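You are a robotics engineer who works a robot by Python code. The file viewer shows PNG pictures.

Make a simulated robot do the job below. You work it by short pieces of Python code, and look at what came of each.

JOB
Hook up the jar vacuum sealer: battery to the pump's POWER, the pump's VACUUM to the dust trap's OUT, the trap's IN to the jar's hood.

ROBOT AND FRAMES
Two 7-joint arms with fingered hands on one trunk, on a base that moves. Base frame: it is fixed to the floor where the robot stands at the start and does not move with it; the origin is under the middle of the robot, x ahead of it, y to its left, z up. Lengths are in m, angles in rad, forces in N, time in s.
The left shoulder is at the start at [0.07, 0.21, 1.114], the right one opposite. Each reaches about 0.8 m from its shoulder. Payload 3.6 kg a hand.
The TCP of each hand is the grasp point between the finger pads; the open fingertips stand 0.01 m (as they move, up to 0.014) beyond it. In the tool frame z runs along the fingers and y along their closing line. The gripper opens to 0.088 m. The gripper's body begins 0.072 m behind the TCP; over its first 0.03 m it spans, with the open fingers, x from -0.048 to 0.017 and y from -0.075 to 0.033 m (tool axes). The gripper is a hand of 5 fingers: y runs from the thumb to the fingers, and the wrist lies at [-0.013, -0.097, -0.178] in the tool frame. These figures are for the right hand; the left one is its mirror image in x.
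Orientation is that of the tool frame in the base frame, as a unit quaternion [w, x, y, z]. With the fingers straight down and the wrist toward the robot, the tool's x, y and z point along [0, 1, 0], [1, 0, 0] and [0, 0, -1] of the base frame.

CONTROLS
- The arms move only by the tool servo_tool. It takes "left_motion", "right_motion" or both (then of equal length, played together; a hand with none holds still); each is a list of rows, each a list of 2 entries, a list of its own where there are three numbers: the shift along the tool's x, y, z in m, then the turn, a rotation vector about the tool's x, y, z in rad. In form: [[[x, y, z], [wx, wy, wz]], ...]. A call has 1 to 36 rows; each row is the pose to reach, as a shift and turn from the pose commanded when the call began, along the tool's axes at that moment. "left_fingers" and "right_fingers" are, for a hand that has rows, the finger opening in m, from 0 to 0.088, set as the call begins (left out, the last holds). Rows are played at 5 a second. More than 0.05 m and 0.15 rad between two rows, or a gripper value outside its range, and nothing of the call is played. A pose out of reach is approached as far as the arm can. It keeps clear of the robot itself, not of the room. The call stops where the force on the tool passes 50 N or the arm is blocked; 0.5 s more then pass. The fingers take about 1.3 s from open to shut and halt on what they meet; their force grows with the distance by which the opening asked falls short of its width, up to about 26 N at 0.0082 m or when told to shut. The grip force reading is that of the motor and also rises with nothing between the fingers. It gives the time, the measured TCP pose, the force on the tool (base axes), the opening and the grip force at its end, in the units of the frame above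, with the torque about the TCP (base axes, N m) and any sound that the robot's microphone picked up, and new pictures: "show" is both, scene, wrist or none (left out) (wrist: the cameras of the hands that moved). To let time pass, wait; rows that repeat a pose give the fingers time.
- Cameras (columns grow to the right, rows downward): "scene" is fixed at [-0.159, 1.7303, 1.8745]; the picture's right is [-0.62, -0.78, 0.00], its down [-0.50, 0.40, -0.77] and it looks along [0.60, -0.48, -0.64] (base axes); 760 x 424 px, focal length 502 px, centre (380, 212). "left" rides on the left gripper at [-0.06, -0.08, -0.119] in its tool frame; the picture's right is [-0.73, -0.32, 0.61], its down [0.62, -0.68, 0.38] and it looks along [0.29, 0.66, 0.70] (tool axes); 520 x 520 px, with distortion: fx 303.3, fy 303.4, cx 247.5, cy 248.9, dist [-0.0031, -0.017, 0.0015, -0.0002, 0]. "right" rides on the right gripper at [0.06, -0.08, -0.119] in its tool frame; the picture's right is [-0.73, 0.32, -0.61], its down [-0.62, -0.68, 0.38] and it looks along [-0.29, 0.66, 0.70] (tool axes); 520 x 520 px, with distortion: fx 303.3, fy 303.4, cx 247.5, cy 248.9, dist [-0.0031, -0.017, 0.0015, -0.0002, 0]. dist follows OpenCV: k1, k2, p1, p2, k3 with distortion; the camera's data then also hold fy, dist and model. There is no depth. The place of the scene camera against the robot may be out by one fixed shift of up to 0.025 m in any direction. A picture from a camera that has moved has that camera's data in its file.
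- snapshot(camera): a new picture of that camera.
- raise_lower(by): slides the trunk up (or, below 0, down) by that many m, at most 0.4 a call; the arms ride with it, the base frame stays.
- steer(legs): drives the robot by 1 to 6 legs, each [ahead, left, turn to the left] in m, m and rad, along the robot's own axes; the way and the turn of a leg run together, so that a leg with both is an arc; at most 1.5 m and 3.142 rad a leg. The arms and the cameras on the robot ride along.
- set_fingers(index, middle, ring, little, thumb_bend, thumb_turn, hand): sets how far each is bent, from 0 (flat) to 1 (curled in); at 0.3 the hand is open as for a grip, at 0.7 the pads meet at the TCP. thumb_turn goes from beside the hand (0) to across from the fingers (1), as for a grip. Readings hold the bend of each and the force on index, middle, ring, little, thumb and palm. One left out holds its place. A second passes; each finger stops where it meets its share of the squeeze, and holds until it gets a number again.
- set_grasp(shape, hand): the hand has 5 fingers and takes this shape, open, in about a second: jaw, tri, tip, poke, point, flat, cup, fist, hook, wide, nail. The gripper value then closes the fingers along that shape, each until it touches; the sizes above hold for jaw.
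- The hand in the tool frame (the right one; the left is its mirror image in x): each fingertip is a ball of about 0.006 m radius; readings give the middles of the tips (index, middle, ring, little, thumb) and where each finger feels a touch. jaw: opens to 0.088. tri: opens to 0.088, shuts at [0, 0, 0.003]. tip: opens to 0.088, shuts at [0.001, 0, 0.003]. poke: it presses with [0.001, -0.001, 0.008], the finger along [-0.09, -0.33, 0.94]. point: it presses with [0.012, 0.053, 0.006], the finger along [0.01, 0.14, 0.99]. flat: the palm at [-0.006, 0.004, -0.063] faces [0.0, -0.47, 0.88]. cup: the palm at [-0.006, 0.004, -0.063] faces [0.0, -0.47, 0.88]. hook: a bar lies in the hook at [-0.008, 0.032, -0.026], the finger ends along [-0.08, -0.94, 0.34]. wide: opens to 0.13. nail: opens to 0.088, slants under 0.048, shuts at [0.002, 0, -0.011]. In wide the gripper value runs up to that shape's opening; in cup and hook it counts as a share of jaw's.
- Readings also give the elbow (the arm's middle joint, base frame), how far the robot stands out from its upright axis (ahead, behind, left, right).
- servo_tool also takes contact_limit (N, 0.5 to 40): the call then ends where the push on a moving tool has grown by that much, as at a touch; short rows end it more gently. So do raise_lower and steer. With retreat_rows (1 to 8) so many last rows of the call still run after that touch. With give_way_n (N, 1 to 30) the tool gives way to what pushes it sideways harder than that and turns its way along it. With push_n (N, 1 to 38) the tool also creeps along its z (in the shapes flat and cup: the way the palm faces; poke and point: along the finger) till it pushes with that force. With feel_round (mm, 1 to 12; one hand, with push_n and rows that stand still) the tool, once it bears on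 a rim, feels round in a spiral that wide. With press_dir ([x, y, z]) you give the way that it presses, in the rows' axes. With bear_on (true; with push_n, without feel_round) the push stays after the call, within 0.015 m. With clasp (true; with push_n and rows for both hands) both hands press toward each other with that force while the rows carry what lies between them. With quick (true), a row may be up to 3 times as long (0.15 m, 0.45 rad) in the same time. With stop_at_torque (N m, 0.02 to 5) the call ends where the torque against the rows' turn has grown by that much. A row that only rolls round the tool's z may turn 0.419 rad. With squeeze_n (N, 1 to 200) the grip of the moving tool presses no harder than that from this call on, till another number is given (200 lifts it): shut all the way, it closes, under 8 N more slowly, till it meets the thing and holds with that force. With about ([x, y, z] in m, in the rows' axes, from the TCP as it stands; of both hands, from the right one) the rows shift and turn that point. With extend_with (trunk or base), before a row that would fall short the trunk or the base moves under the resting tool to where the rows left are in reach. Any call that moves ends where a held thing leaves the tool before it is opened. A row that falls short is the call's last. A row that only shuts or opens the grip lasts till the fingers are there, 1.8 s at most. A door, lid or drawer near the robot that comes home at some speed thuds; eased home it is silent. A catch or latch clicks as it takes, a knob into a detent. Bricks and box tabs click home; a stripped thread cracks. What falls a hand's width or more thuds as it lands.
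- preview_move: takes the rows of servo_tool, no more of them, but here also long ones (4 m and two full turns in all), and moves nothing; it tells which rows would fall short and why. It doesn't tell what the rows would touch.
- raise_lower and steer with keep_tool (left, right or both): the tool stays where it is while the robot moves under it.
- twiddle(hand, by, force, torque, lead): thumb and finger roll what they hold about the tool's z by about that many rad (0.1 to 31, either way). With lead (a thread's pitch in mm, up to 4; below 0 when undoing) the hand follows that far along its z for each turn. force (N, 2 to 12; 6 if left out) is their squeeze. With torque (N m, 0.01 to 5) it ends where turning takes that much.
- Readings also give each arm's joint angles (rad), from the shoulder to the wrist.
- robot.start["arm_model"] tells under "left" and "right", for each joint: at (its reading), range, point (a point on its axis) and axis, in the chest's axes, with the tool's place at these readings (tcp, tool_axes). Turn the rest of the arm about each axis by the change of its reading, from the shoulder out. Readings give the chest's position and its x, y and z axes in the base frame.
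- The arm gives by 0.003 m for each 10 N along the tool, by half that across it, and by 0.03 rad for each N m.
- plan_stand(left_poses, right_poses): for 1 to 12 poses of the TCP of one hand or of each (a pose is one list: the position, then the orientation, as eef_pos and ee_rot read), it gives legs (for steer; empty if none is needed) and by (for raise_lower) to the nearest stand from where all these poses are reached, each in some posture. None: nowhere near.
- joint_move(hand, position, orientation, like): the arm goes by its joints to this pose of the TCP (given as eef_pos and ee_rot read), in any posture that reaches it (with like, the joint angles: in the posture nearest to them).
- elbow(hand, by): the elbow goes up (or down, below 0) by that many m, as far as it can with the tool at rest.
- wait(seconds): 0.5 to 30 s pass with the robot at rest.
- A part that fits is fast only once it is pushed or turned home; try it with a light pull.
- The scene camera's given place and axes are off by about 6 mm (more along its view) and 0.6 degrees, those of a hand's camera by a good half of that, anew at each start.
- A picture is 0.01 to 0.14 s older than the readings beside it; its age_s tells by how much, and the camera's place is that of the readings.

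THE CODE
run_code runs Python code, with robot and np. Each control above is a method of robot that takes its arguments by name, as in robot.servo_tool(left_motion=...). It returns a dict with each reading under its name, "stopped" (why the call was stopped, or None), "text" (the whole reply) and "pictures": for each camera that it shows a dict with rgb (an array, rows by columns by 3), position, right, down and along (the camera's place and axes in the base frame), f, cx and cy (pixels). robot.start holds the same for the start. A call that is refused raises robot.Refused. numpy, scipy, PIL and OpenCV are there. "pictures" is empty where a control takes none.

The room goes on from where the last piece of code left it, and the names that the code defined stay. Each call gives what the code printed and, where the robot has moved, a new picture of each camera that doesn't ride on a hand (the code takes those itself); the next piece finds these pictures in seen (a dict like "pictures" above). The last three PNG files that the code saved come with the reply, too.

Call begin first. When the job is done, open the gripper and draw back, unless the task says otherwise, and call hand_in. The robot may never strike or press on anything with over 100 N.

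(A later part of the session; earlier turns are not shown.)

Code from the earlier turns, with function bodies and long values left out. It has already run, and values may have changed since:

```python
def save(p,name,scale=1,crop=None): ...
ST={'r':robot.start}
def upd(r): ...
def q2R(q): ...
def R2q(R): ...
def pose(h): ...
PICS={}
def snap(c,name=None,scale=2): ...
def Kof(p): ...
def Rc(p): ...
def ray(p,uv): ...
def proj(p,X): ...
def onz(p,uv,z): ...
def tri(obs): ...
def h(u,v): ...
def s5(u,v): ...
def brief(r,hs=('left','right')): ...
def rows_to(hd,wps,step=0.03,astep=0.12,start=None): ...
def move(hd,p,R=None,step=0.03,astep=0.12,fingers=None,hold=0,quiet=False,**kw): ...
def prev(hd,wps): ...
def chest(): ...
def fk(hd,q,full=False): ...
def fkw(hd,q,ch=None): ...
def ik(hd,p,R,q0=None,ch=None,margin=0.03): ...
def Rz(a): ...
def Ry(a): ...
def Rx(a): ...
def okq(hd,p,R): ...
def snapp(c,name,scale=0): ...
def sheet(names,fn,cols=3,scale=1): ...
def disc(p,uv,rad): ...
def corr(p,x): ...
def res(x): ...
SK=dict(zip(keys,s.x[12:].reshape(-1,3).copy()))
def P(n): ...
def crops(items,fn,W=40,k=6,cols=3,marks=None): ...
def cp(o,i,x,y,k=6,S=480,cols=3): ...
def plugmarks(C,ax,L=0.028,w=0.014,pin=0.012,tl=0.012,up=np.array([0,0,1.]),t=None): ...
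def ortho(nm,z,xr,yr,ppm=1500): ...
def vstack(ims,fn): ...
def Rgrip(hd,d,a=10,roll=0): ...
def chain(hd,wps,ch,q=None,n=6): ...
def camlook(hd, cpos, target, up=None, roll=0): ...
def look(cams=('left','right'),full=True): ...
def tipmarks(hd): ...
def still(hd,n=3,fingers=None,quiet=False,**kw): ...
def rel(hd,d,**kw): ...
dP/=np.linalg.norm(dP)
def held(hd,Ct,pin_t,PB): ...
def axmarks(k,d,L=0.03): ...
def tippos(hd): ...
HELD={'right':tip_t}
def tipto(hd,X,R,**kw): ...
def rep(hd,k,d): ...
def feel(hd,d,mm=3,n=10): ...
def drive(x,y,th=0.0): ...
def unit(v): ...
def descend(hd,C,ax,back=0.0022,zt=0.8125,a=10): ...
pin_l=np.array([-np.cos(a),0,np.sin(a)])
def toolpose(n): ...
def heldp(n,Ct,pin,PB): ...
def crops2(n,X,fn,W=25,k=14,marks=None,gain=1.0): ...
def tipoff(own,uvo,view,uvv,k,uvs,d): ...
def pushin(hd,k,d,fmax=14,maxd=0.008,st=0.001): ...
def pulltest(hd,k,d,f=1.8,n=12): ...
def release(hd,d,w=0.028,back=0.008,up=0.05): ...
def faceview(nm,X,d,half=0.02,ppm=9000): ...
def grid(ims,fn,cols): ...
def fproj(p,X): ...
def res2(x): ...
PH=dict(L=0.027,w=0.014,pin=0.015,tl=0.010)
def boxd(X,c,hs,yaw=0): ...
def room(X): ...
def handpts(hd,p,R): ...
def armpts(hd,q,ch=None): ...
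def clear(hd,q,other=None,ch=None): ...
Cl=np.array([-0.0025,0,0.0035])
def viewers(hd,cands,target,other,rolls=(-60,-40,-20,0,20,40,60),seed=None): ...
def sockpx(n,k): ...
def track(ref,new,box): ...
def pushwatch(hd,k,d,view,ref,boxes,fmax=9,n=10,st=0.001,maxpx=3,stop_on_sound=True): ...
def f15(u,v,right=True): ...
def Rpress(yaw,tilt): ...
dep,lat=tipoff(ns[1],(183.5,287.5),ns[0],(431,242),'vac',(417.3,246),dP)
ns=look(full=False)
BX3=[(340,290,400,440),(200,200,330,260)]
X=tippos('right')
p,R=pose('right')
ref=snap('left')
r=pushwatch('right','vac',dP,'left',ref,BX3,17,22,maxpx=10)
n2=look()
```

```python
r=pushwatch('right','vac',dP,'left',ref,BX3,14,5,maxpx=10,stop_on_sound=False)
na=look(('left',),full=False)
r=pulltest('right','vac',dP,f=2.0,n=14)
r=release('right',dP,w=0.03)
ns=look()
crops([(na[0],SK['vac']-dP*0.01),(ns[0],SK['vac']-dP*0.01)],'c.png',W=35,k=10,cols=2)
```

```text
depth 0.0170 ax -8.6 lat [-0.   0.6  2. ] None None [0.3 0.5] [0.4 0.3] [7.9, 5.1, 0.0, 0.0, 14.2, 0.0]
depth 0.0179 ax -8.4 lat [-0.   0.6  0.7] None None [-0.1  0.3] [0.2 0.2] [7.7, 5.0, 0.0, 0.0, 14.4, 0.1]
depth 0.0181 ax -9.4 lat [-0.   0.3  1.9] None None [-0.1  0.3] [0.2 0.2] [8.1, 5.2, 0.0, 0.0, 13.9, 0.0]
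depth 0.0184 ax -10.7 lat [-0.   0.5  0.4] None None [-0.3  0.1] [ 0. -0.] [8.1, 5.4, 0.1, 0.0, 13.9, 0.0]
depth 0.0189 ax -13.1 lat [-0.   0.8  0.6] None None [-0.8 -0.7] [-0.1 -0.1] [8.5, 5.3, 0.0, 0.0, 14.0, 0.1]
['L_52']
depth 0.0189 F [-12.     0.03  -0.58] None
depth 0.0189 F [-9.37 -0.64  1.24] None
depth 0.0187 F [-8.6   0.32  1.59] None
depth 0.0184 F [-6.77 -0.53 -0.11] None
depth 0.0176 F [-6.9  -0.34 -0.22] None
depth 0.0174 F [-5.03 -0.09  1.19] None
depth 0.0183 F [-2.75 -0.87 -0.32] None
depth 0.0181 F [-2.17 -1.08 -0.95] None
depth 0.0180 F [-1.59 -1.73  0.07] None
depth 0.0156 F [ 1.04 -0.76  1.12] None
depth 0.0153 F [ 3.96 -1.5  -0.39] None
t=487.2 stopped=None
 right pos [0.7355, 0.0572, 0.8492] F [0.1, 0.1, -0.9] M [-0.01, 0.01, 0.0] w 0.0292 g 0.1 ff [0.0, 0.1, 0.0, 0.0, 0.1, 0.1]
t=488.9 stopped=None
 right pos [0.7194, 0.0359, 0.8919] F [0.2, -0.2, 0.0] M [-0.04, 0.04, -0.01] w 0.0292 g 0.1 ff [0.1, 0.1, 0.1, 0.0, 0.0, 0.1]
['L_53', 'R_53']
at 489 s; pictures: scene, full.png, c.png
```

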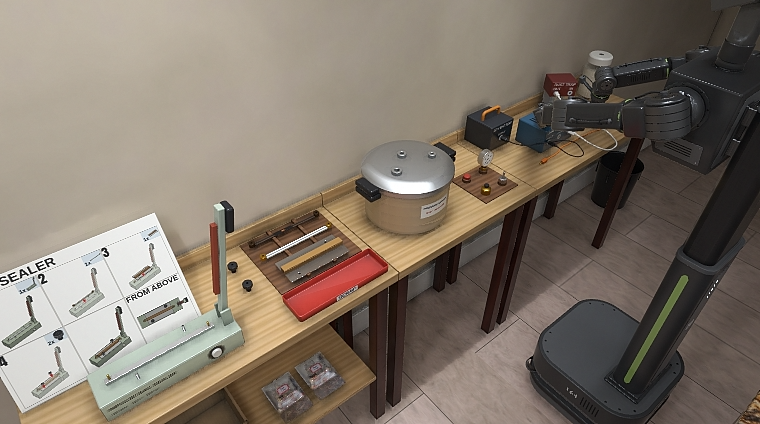

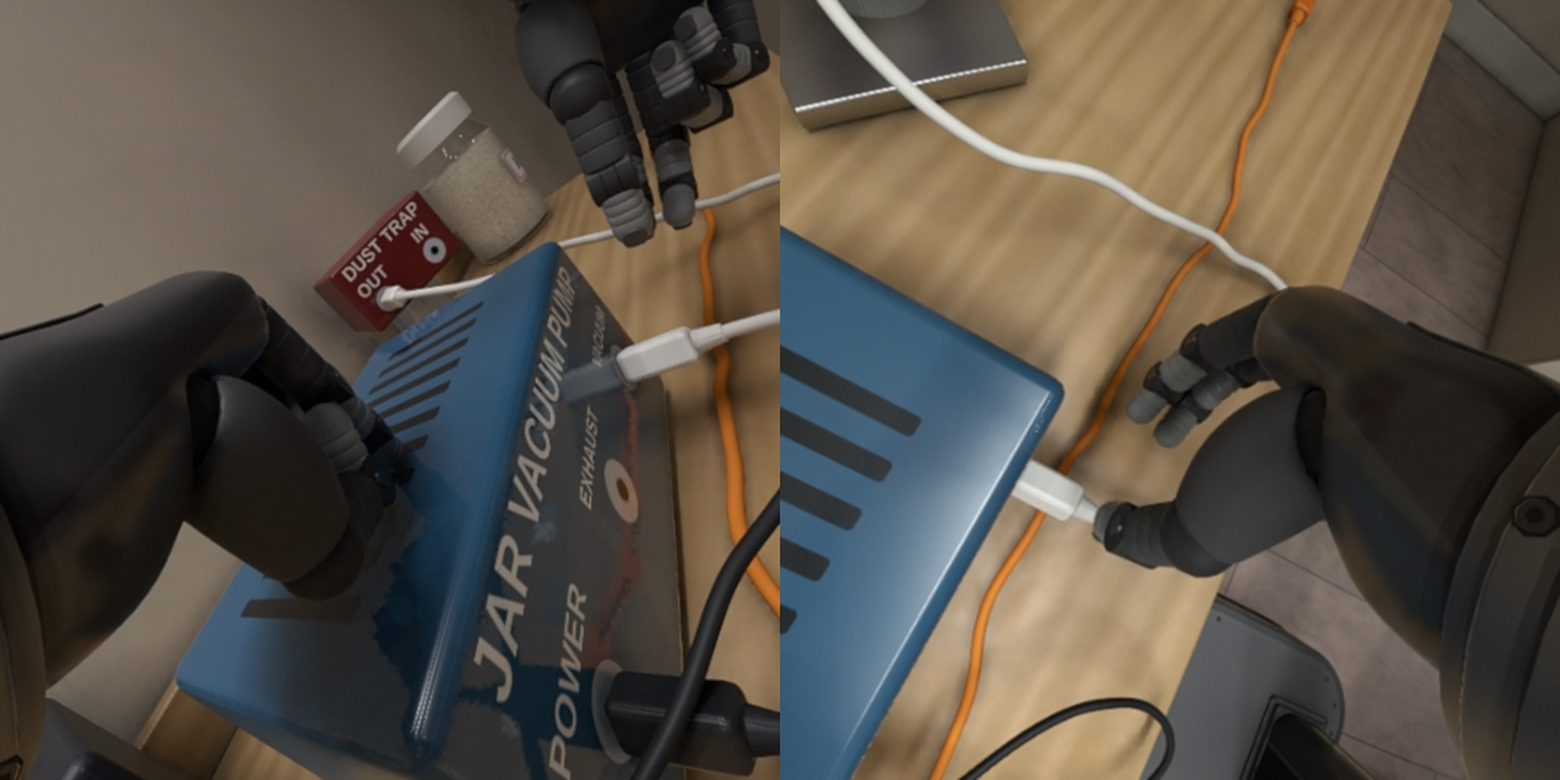

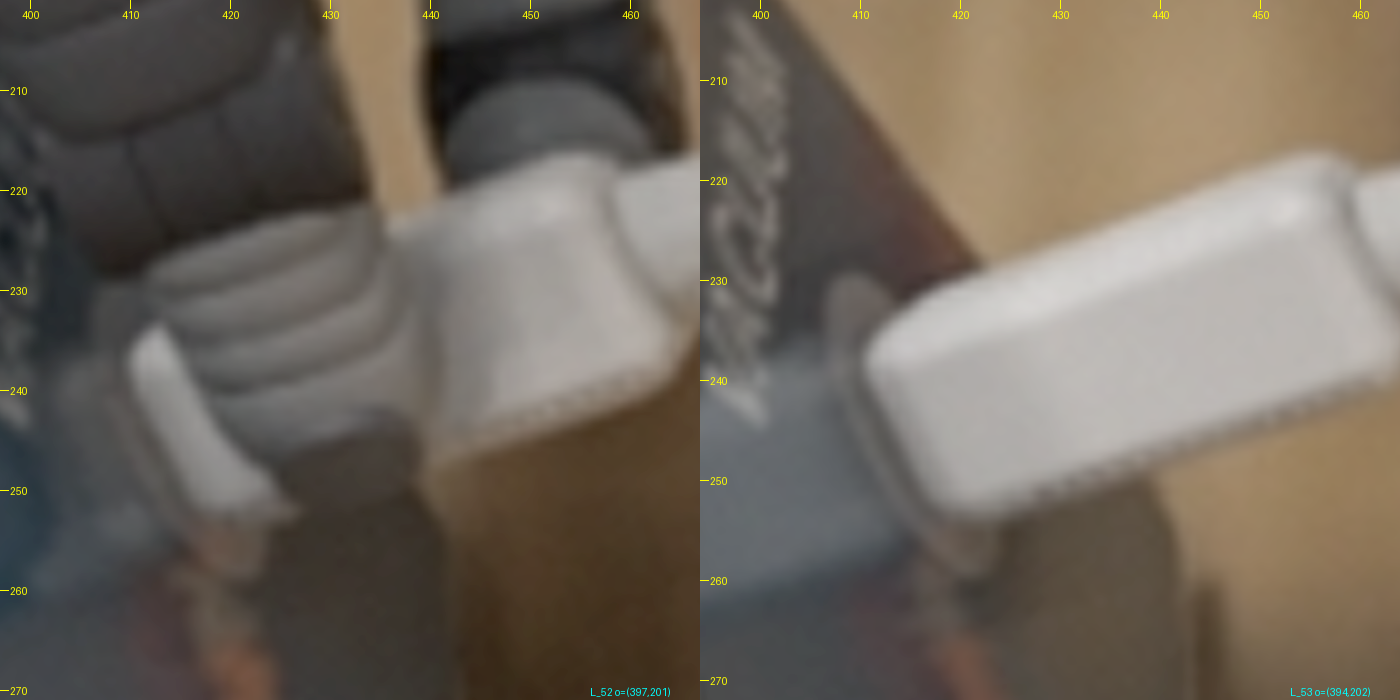

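```python
r=rel('left',[0,0,0.012],step=0.003)
r=rel('left',[-0.06,0.10,0.07])
r=upd(robot.set_grasp(shape='tri',hand='left'))
r=move('right',[0.69,0.0,0.98],None)
r=move('right',[0.64,0.06,1.03],Rgrip('right',[0,1,0]))
r=move('left',[0.66,0.42,1.02],Rgrip('left',[0,-1,0]),fingers=0.03)
r=drive(0.19,0.0)
ns=look()
r=drive(0.22,-0.42)
Co=np.array([0.7465,-0.326,0.809]);axo=unit([0.04,-1,0])
r=move('left',Co+[0.0,0.015,0.06],Rgrip('left',axo),hold=1)
n2=look(full=False)
crops([(n2[0],Co)],'c.png',W=60,k=7,cols=1,marks=plugmarks(Co,axo,**PH))
```

```text
t=491.7 stopped=None
 left pos [0.7942, 0.1528, 0.9108] F [0.0, 0.1, -0.6] M [0.01, 0.0, 0.02] w 0.0000 g 0.1 ff [0.3, 0.0, 0.1, 0.1, 0.0, 0.1]
t=493.5 stopped=None
 left pos [0.7341, 0.253, 0.9814] F [-0.7, -0.2, 0.2] M [0.0, -0.03, -0.03] w 0.0000 g 0.0 ff [0.1, 0.1, 0.0, 0.0, 0.0, 0.0]
t=496.6 stopped=None
 right pos [0.6884, 0.0024, 0.9803] F [-0.1, 0.2, 0.0] M [0.01, 0.02, -0.03] w 0.0292 g 0.0 ff [0.1, 0.0, 0.0, 0.0, 0.0, 0.1]
t=500.0 stopped=None
 right pos [0.6385, 0.0603, 1.0309] F [0.0, 0.1, 0.4] M [-0.02, 0.02, -0.02] w 0.0292 g 0.0 ff [0.1, 0.1, 0.0, 0.1, 0.0, 0.0]
t=503.5 stopped=None
 left pos [0.66, 0.4192, 1.0212] F [0.9, -0.2, 0.0] M [0.02, -0.02, -0.01] w 0.0289 g 0.1 ff [0.0, 0.0, 0.0, 0.1, 0.1, 0.0]
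t=506.3 stopped=None
 left pos [0.6568, 0.0774, 1.0207] F [1.0, -0.4, 0.2] M [0.01, 0.0, 0.01] w 0.0289 g 0.0 ff [0.1, 0.0, 0.1, 0.1, 0.1, 0.1]
 right pos [0.631, -0.2828, 1.0314] F [-0.2, 0.1, 0.5] M [-0.02, 0.0, 0.04] w 0.0292 g 0.1 ff [0.1, 0.0, 0.1, 0.0, 0.0, 0.1]
[0.1882, -0.0008, 0.007] [0.521, 0.267, 0.467, 0.581]
['L_54', 'R_54']
t=509.7 stopped=None
 left pos [0.6896, -0.3261, 1.0216] F [-0.3, -0.7, -0.7] M [-0.05, -0.02, 0.0] w 0.0289 g 0.0 ff [0.0, 0.1, 0.0, 0.0, 0.0, 0.0]
 right pos [0.6665, -0.6848, 1.0322] F [0.2, -0.1, 1.2] M [-0.02, -0.01, -0.01] w 0.0292 g 0.0 ff [0.1, 0.0, 0.0, 0.1, 0.0, 0.1]
[0.2179, -0.4101, 0.013] [0.521, 0.267, 0.47, 0.578]
t=511.4 stopped=None
 left pos [0.7439, -0.3135, 0.8702] F [0.0, 0.8, 0.7] M [0.01, -0.01, 0.0] w 0.0291 g 0.1 ff [0.0, 0.0, 0.1, 0.0, 0.1, 0.1]
['L_55', 'R_55']
at 512 s; pictures: scene, full.png, c.png
```

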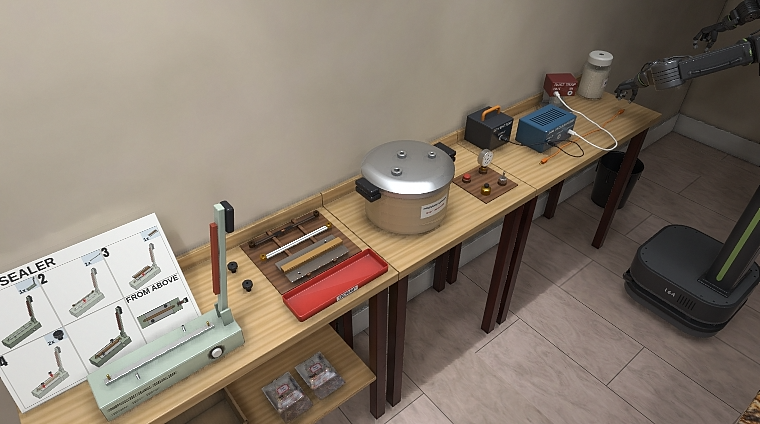

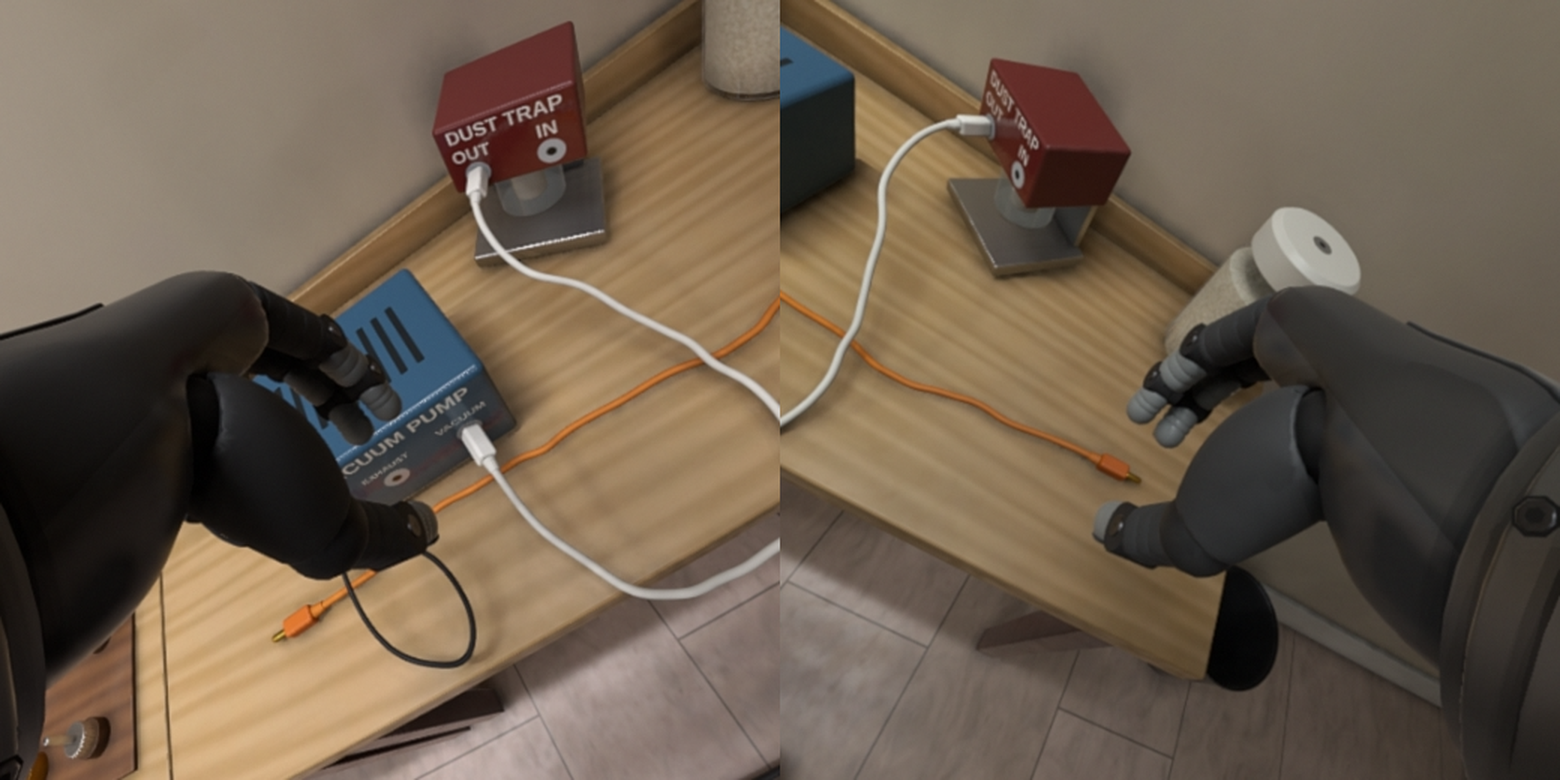

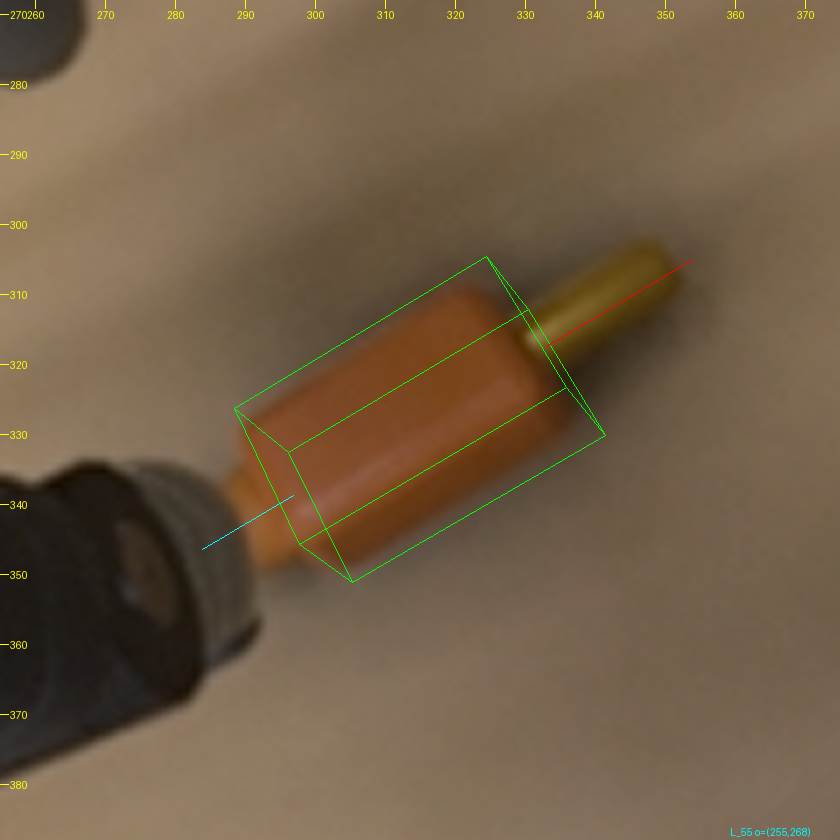

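```python
Co=Co+[0.0005,0.0008,0]
r=descend('left',Co,axo,back=0.002,zt=0.8125)
ns=look(('left',),full=False)
crops([(n,Co) for n in ns],'c.png',W=60,k=7,cols=1,marks=plugmarks(Co,axo,**PH)+tipmarks('left'))
J,e=tri([(P('R1'),h(600,117)),(P('R_17'),f15(1198,62)),(P('R_54'),f15(1322,244)),(P('RV7'),(941-520,1127-1040))]);print(J,e)
SK['jar']=J
# white hose course: match along epipolar lines
Lp=[(476,205),(490,240),(520,268),(570,282),(620,310),(680,340),(740,378),(778,412)]
Rp_=np.array([(955,122),(920,135),(893,165),(882,195),(882,230),(868,275),(858,320),(840,355),(825,385),(800,410),(782,422)],float)
tt=np.linspace(0,len(Rp_)-1,200);Rd=np.c_[np.interp(tt,np.arange(len(Rp_)),Rp_[:,0]),np.interp(tt,np.arange(len(Rp_)),Rp_[:,1])]
for uv in Lp:
    c=[tri([(P('L_54'),f15(*uv,False)),(P('R_54'),f15(*w))]) for w in Rd];b=min(c,key=lambda t:np.abs(t[1]).sum());print(b[0],np.abs(b[1]).sum())
```

```text
t=515.9 stopped=stopped in row 7 (left hand): the force on the tool changed by as much as was asked; the commanded pose now lies on the row's line, as far along as the tool got
 left pos [0.7474, -0.3256, 0.8115] F [0.0, -0.5, 1.1] M [-0.01, -0.01, 0.02] w 0.0291 g 0.0 ff [0.1, 1.1, 0.0, 0.0, 0.0, 0.1]
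target [ 0.7469 -0.3232  0.809 ] tips [[ 0.7692 -0.3329  0.809 ]
 [ 0.7679 -0.3169  0.8073]
 [ 0.7253 -0.327   0.8084]]
['L_56']
[ 0.9427 -0.3678  0.9929] [array([-1.1, -0.2]), array([2. , 0.9]), array([-2. , -1.1]), array([1.1, 0.9])]
[ 0.8923 -0.0446  0.9011] 0.6000000000000001
[ 0.8618 -0.036   0.8881] 0.4
[ 0.8308 -0.0404  0.8744] 0.4
[ 0.7983 -0.0604  0.8661] 0.4
[ 0.7668 -0.0757  0.8473] 0.5
[ 0.7317 -0.093   0.8311] 0.6000000000000001
[ 0.6932 -0.1037  0.8192] 0.4
[ 0.666  -0.1059  0.8112] 0.4
at 516 s; pictures: scene, c.png
```

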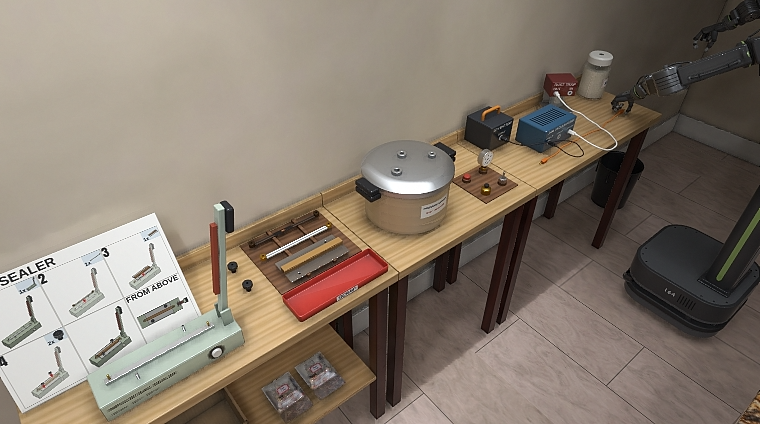

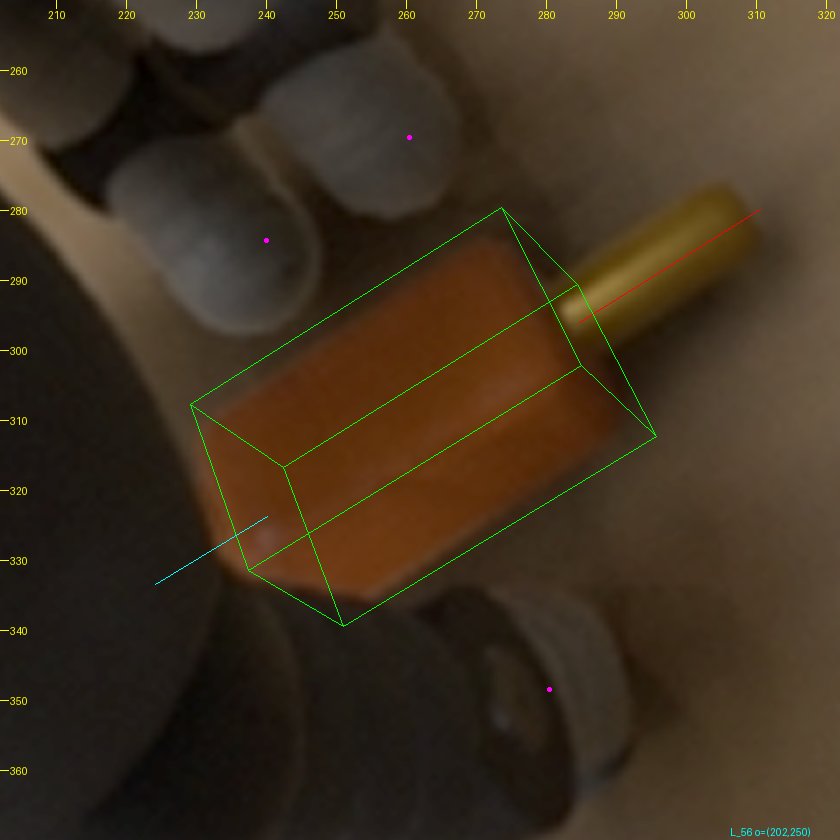

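```python
r=rel('left',[0,0.0016,0.0007],step=0.001,hold=2)
r=still('left',6,fingers=0.003,squeeze_n=200);print(r['left_fingertips'])
r=rel('left',[0.0,-0.02,0.035],step=0.008,hold=1);print(r['left_fingertips'])
ns=look(('left',),full=False)
crops([(n,pose('left')[0]) for n in ns],'c.png',W=60,k=7,cols=1,marks=heldp(ns[0],Cl,pin_l,PH))
r=upd(robot.steer(legs=[[0,-0.20,0]],contact_limit=4));brief(r,('left',))
save(r['pictures']['scene'],'s1.png',5,(500,50,720,200))
r=upd(robot.steer(legs=[[0,-0.20,0]],contact_limit=4));brief(r,('left',))
save(r['pictures']['scene'],'s2.png',5,(500,50,720,200))
```

```text
t=517.3 stopped=None
 left pos [0.7477, -0.3217, 0.812] F [-0.3, 0.7, 1.1] M [0.01, 0.01, 0.01] w 0.0295 g 0.0 ff [0.0, 0.0, 0.0, 0.0, 0.0, 0.0]
t=519.9 stopped=None
 left pos [0.7477, -0.3217, 0.8119] F [-0.3, 0.3, 0.2] M [0.04, 0.0, -0.02] w 0.0087 g 17.7 ff [9.8, 6.9, 0.0, 0.1, 16.6, 0.0]
[[-0.0083, 0.0103, 0.003], [0.0089, 0.0094, 0.0025], [0.0211, -0.0042, -0.0551], [0.0311, -0.0045, -0.0594], [0.0, -0.011, 0.0023]]
t=521.8 stopped=None
 left pos [0.7482, -0.3419, 0.8477] F [-0.5, 0.0, 0.4] M [0.0, 0.02, 0.0] w 0.0087 g 18.1 ff [9.7, 6.8, 0.0, 0.0, 16.6, 0.0]
[[-0.0083, 0.0103, 0.003], [0.0089, 0.0094, 0.0025], [0.0211, -0.0042, -0.0551], [0.0315, -0.0043, -0.0598], [0.0, -0.011, 0.0023]]
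['L_57']
t=526.8 stopped=None
 left pos [0.7503, -0.5435, 0.8482] F [0.0, -0.7, -0.2] M [-0.03, -0.03, -0.01] w 0.0091 g 19.3 ff [9.3, 8.0, 0.1, 0.0, 17.3, 0.0]
t=531.2 stopped=None
 left pos [0.7531, -0.7409, 0.8471] F [0.1, -0.7, 0.3] M [-0.02, -0.02, -0.01] w 0.0085 g 17.8 ff [9.2, 6.3, 0.1, 0.0, 15.2, 0.1]
at 531 s; pictures: scene, c.png, s1.png, s2.png
```

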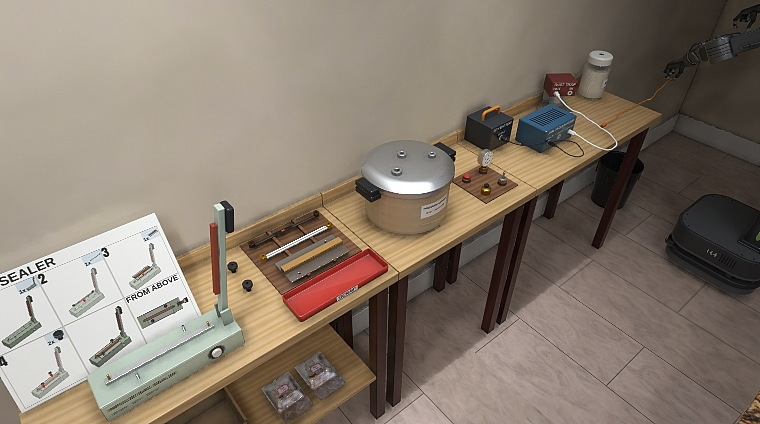

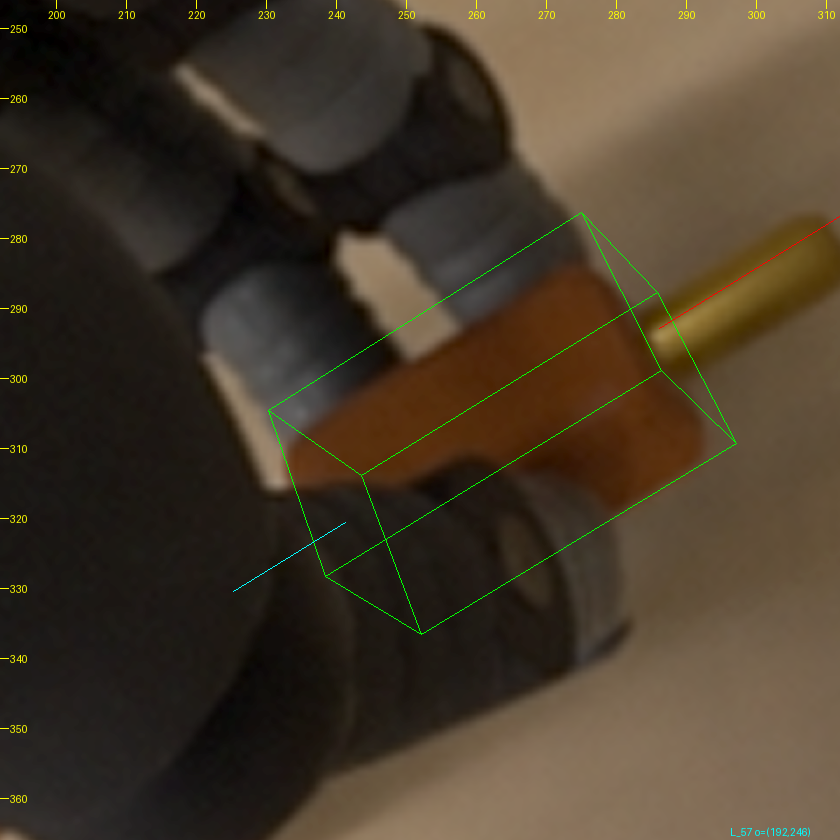

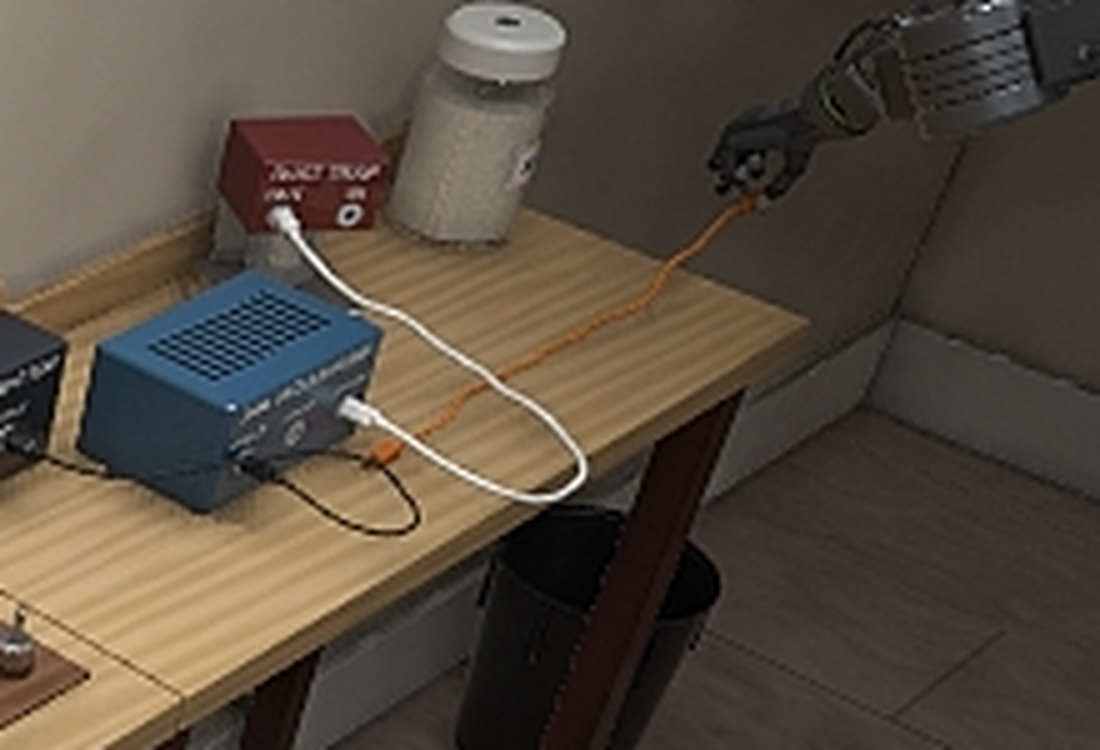

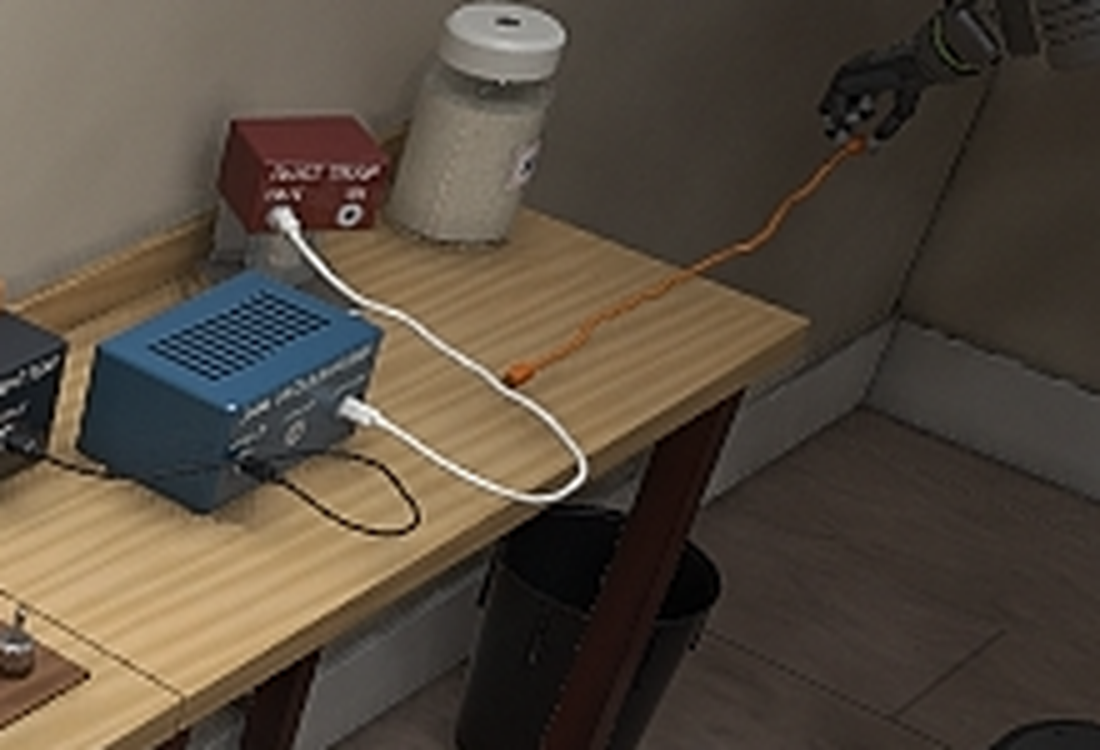

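```python
def Rjar(psi,a=10):
    z0=np.array([np.cos(np.radians(psi)),np.sin(np.radians(psi)),0]);x0=np.array([0,0,1.]);return np.array([x0,np.cross(z0,x0),z0]).T@Ry(-a)
print(ST['r']['robot x, y, heading'],ST['r']['left_joint angles'],Rjar(50)@pin_l)
Cl=np.array([-0.002,-0.0008,0.004]);HELD['left']=Cl+pin_l*0.0285
dJ=np.array([0,0,-1.])
for base,psi in [((0.25,-0.62,1.27),50),((0.25,-0.70,1.27),50),((0.28,-0.62,1.27),35),((0.28,-0.7,1.27),65)]:
    print(base,psi);Rj=Rjar(psi);ch=(np.array(base),np.eye(3))
    q=chain('left',[([0.80,-0.67+base[1]+0.81,1.10],Rgrip('left',axo)),([0.87,-0.60+base[1]+0.81,1.10],Rj),(SK['jar']-dJ*0.045-Rj@HELD['left'],Rj),(SK['jar']+dJ*0.015-Rj@HELD['left'],Rj)],ch)
    X,r_=armpts('left',q,ch);print(np.round(room(X)-r_,3))
```

```text
[0.225, -0.8112, 0.013] [0.96, 0.548, -1.6, 1.614, 0.347, -0.955, 1.553] [-0.  0. -1.]
(0.25, -0.62, 1.27) 50
    [ 1.38  0.84 -1.33  1.94  0.97 -1.29  1.22] 0.0 0.0 elbow [ 0.54 -0.2   1.24]
    [ 1.96  0.4  -2.54  1.9   0.18 -1.38  0.95] 0.0003 0.003 elbow [ 0.59 -0.3   1.36]
    [ 1.82  0.41 -2.54  1.55  0.09 -1.14  0.96] 0.0 0.0 elbow [ 0.6  -0.3   1.32]
    [ 1.66  0.37 -2.54  1.42  0.02 -1.16  1.03] 0.0 0.0 elbow [ 0.61 -0.32  1.27]
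[-0.001  0.013  0.006  0.002  0.04   0.006  0.003  0.019  0.06   0.098  0.075  0.229  0.197  0.167  0.139  0.114  0.093  0.372  0.299]
(0.25, -0.7, 1.27) 50
    [ 1.38  0.84 -1.33  1.94  0.97 -1.29  1.22] 0.0 0.0 elbow [ 0.54 -0.28  1.24]
    [ 1.96  0.4  -2.54  1.9   0.18 -1.38  0.95] 0.0003 0.003 elbow [ 0.59 -0.38  1.36]
    [ 1.82  0.61 -2.54  1.55 -0.08 -1.02  0.96] 0.0 0.0 elbow [ 0.57 -0.33  1.31]
    [ 1.65  0.56 -2.53  1.42 -0.16 -1.04  1.06] 0.0 0.0 elbow [ 0.59 -0.34  1.27]
[-0.001  0.013  0.006  0.002  0.04   0.006  0.003  0.019  0.06   0.098  0.075  0.249  0.214  0.181  0.149  0.119  0.093  0.385  0.316]
(0.28, -0.62, 1.27) 35
    [ 1.37  0.9  -1.33  2.07  0.95 -1.33  1.29] 0.0 0.0 elbow [ 0.56 -0.19  1.24]
    [ 1.53  0.91 -1.97  2.09 -0.24 -1.16  0.43] 0.0 0.0 elbow [ 0.56 -0.18  1.25]
    [ 1.48  0.86 -1.96  1.76 -0.33 -0.91  0.55] 0.0 0.0 elbow [ 0.57 -0.2   1.24]
    [ 1.34  0.79 -1.97  1.63 -0.48 -0.92  0.68] 0.0 0.0 elbow [ 0.57 -0.21  1.21]
[-0.001  0.013  0.006  0.002  0.04   0.006  0.003  0.019  0.06   0.098  0.076  0.295  0.25   0.206  0.165  0.127  0.093  0.379  0.332]
(0.28, -0.7, 1.27) 65
    [ 1.37  0.9  -1.33  2.07  0.95 -1.33  1.29] 0.0 0.0 elbow [ 0.56 -0.27  1.24]
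    [ 2.05  0.28 -2.54  1.87  0.58 -1.38  0.96] 0.0146 0.148 elbow [ 0.62 -0.42  1.39]
    [ 1.83  0.51 -2.54  1.58  0.22 -1.28  0.91] 0.0 0.0 elbow [ 0.62 -0.35  1.32]
    [ 1.66  0.46 -2.54  1.45  0.16 -1.29  1.  ] 0.0 0.0 elbow [ 0.63 -0.37  1.27]
[-0.001  0.013  0.006  0.002  0.04   0.006  0.003  0.018  0.06   0.098  0.075  0.224  0.18   0.149  0.126  0.106  0.093  0.351  0.277]
at 531 s; pictures: none, as the robot has not moved
```

```python
Rj=Rjar(35)
r=move('left',[0.79,-0.72,1.0],None,step=0.02)
r=move('left',[0.82,-0.66,1.11],None,step=0.02)
save(robot.snapshot(camera='scene')['pictures']['scene'],'s1.png',5,(500,0,720,170))
r=drive(0.25,-0.66)
t=prev('left',[([0.87,-0.46,1.11],Rj),(SK['jar']-dJ*0.045-Rj@HELD['left'],Rj),(SK['jar']+dJ*0.02-Rj@HELD['left'],Rj)]);print(t)
save(r['pictures']['scene'],'s2.png',5,(500,0,720,170))
```

```text
t=533.6 stopped=None
 left pos [0.7921, -0.7184, 0.9976] F [0.3, 0.9, -0.2] M [-0.03, 0.0, -0.02] w 0.0092 g 18.9 ff [7.2, 8.5, 0.0, 0.1, 15.9, 0.0]
t=535.5 stopped=None
 left pos [0.8197, -0.6584, 1.1108] F [0.3, 0.0, 0.1] M [-0.04, -0.04, 0.0] w 0.0089 g 18.8 ff [7.9, 8.9, 0.1, 0.0, 16.7, 0.0]
t=538.1 stopped=None
 left pos [0.8453, -0.512, 1.1107] F [0.2, -0.2, -0.1] M [-0.04, 0.01, 0.01] w 0.0092 g 19.9 ff [8.0, 10.2, 0.1, 0.0, 18.2, 0.0]
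 right pos [0.6976, -0.9367, 1.0326] F [-0.1, 0.4, -0.3] M [0.0, 0.01, -0.02] w 0.0292 g 0.1 ff [0.0, 0.1, 0.0, 0.0, 0.0, 0.0]
[0.2491, -0.6628, 0.01] [0.638, 0.267, 0.477, 0.58]
every row is in reach
left fingertips at the last pose, as now bent (base frame): [[0.945, -0.375, 0.997], [0.948, -0.376, 1.012], [0.896, -0.395, 1.035], [0.893, -0.397, 1.046], [0.935, -0.36, 1.005]]
at 538 s; pictures: scene, s1.png, s2.png
```

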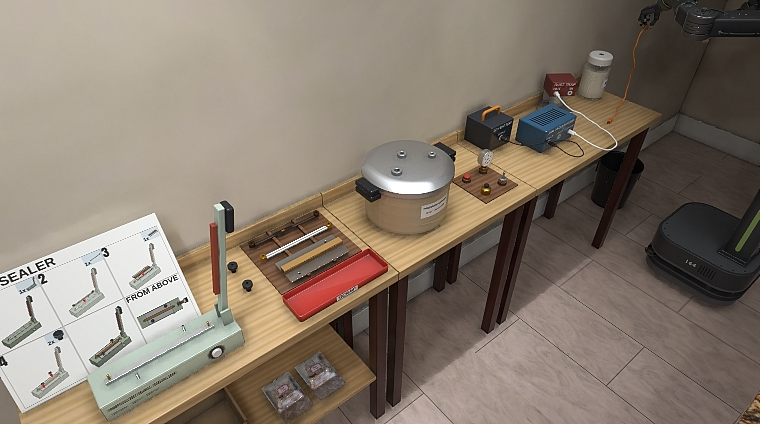

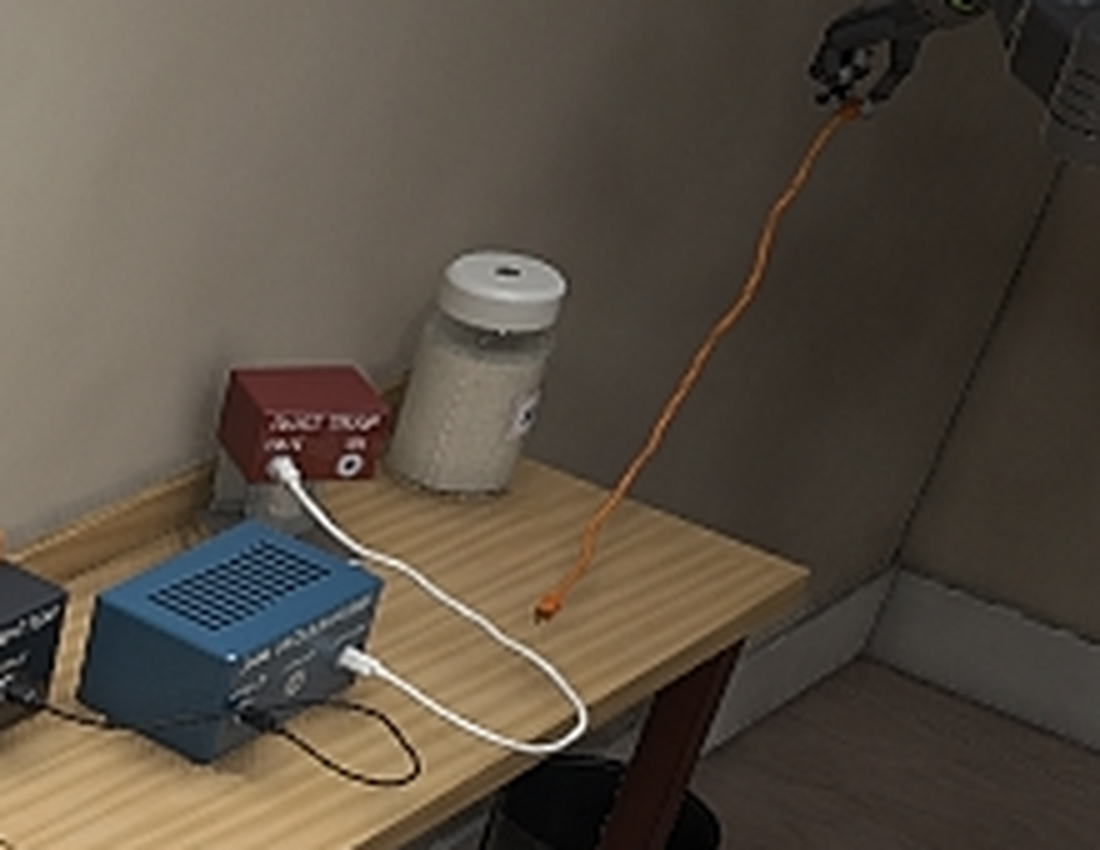

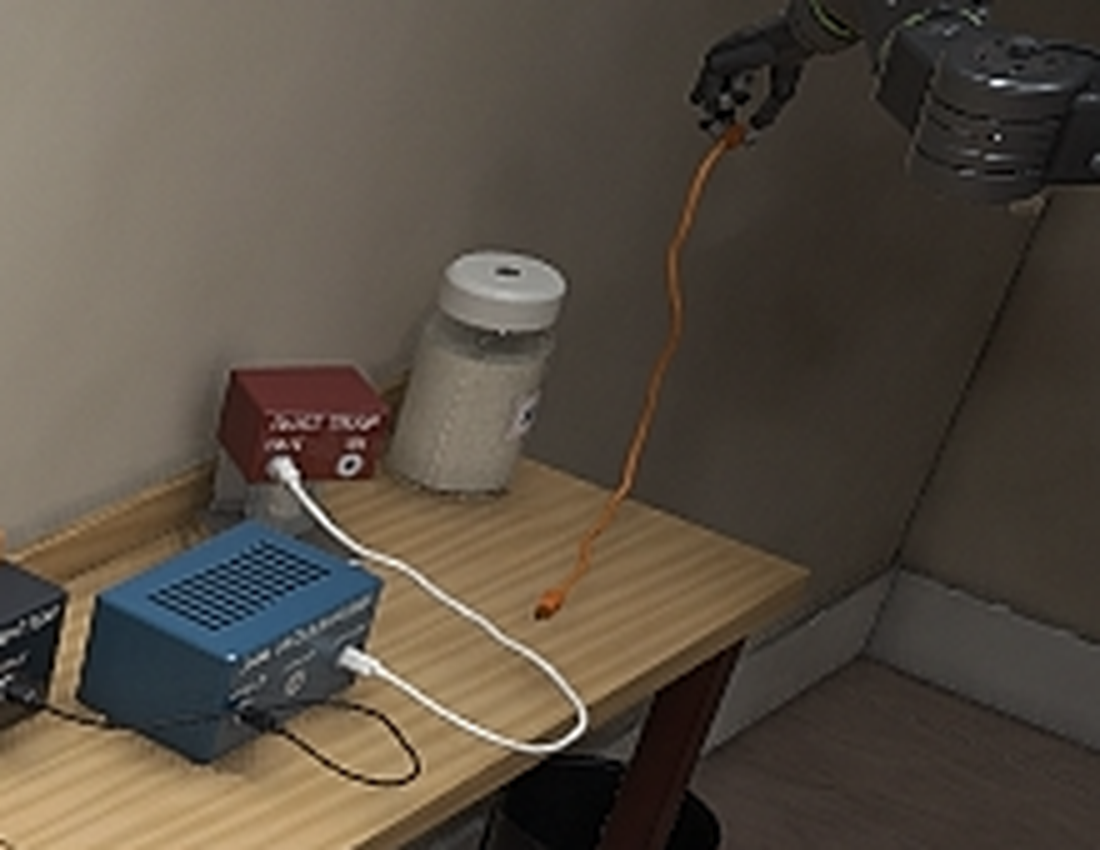

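```python
r=move('left',[0.87,-0.46,1.10],Rj,astep=0.08)
r=tipto('left',SK['jar']-dJ*0.045,Rj,step=0.015,hold=1);print(r['left_joint angles'])
save(robot.snapshot(camera='scene')['pictures']['scene'],'s1.png',5,(500,0,720,170))
ns=look(('left',))
ql=ik('left',SK['jar']+dJ*0.015-Rj@HELD['left'],Rj)[0]
V=viewers('right',[[0.90,-0.60,1.12],[0.85,-0.60,1.12]],SK['jar']+[0,0,0.02],armpts('left',ql),rolls=(-40,-20,0,20,40,60))
```

```text
t=544.1 stopped=None
 left pos [0.8705, -0.4579, 1.1016] F [-0.4, 0.4, -0.8] M [0.0, 0.0, 0.0] w 0.0090 g 18.1 ff [7.8, 8.7, 0.0, 0.0, 16.3, 0.0]
t=546.2 stopped=None
 left pos [0.9376, -0.3713, 1.0711] F [0.4, 0.1, -1.3] M [-0.02, -0.02, 0.04] w 0.0091 g 20.1 ff [8.5, 7.7, 0.1, 0.0, 16.3, 0.1]
[1.431, 0.878, -1.922, 1.618, -0.415, -0.761, 0.623]
['L_58']
0 [0.85, -0.6, 1.12] 20 [ 0.8997 -0.5186  0.9973] [ 1.2 -0.2 -1.4  0.2  2.3 -0.8 -0.3] room 0.077 other 0.062
1 [0.85, -0.6, 1.12] 40 [ 0.8746 -0.509   0.9964] [ 1.1 -0.1 -1.   0.6  1.8 -0.7  0.3] room 0.076 other 0.053
2 [0.85, -0.6, 1.12] 60 [ 0.8521 -0.4964  1.0041] [ 1.   0.  -1.1  0.8  1.8 -0.7  0.8] room 0.077 other 0.043
at 547 s; pictures: scene, s1.png, full.png
```

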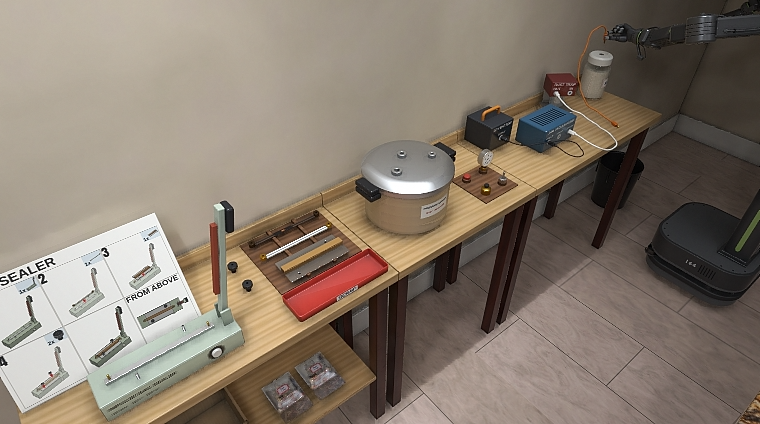

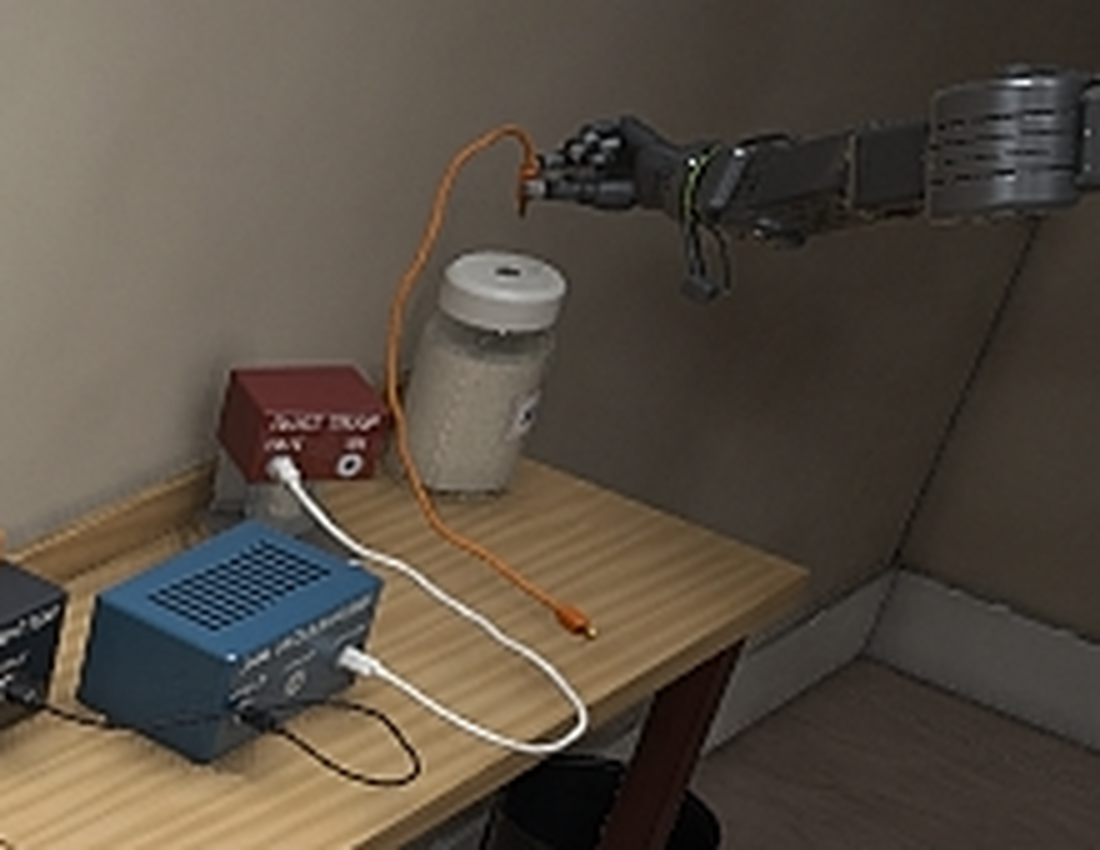

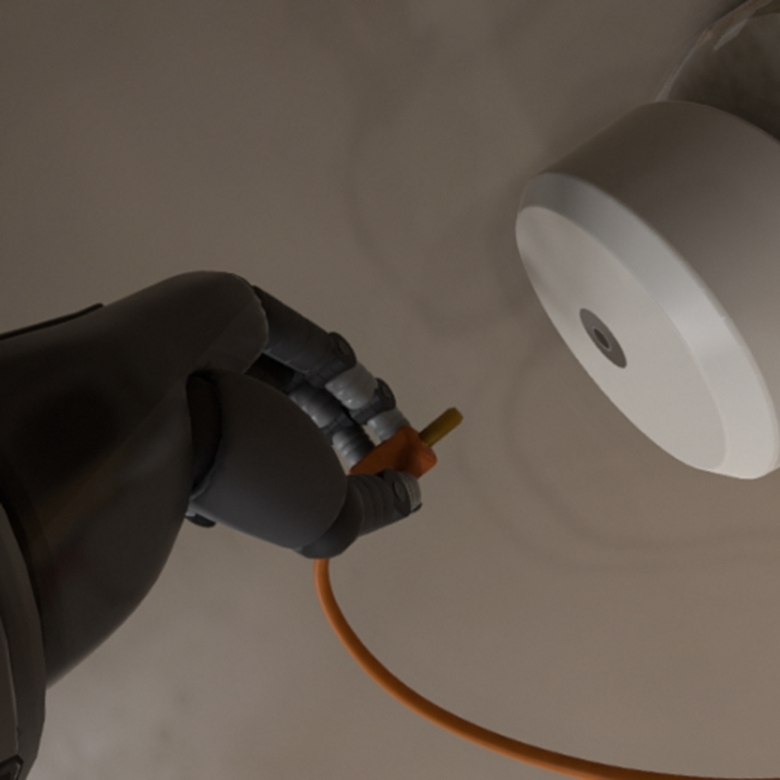

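```python
V=viewers('right',[[0.85,-0.63,1.09],[0.82,-0.62,1.09]],SK['jar']+[0,0,0.02],armpts('left',ql),rolls=(0,20,40,60))
for v in V: print(prev('right',[(v[2]+[-0.03,-0.1,0],v[3]),(v[2],v[3])]).split('\n')[0])
```

```text
0 [0.85, -0.63, 1.09] 40 [ 0.8777 -0.5239  0.9799] [ 1.1 -0.2 -1.3  0.2  2.5 -0.8 -0.2] room 0.089 other 0.072
1 [0.85, -0.63, 1.09] 60 [ 0.8541 -0.5133  0.9874] [ 1.  -0.  -1.   0.6  2.1 -0.8  0.3] room 0.089 other 0.063
2 [0.82, -0.62, 1.09] 0 [ 0.9121 -0.5384  0.995 ] [ 1.4 -0.  -2.2  0.6  0.6  0.4  1.9] room 0.089 other 0.081
3 [0.82, -0.62, 1.09] 20 [ 0.8892 -0.5309  0.983 ] [ 1.4 -0.  -2.2  0.7  0.7  0.4  2.1] room 0.092 other 0.076
4 [0.82, -0.62, 1.09] 40 [ 0.8648 -0.5201  0.9797] [ 0.9  0.1 -1.1  0.8  1.9 -0.5  0.2] room 0.091 other 0.069
5 [0.82, -0.62, 1.09] 60 [ 0.8418 -0.5072  0.9853] [ 0.9  0.1 -1.2  0.9  2.  -0.5  0.5] room 0.091 other 0.062
every row is in reach
every row is in reach
every row is in reach
every row is in reach
every row is in reach
every row is in reach
at 547 s; pictures: scene
```

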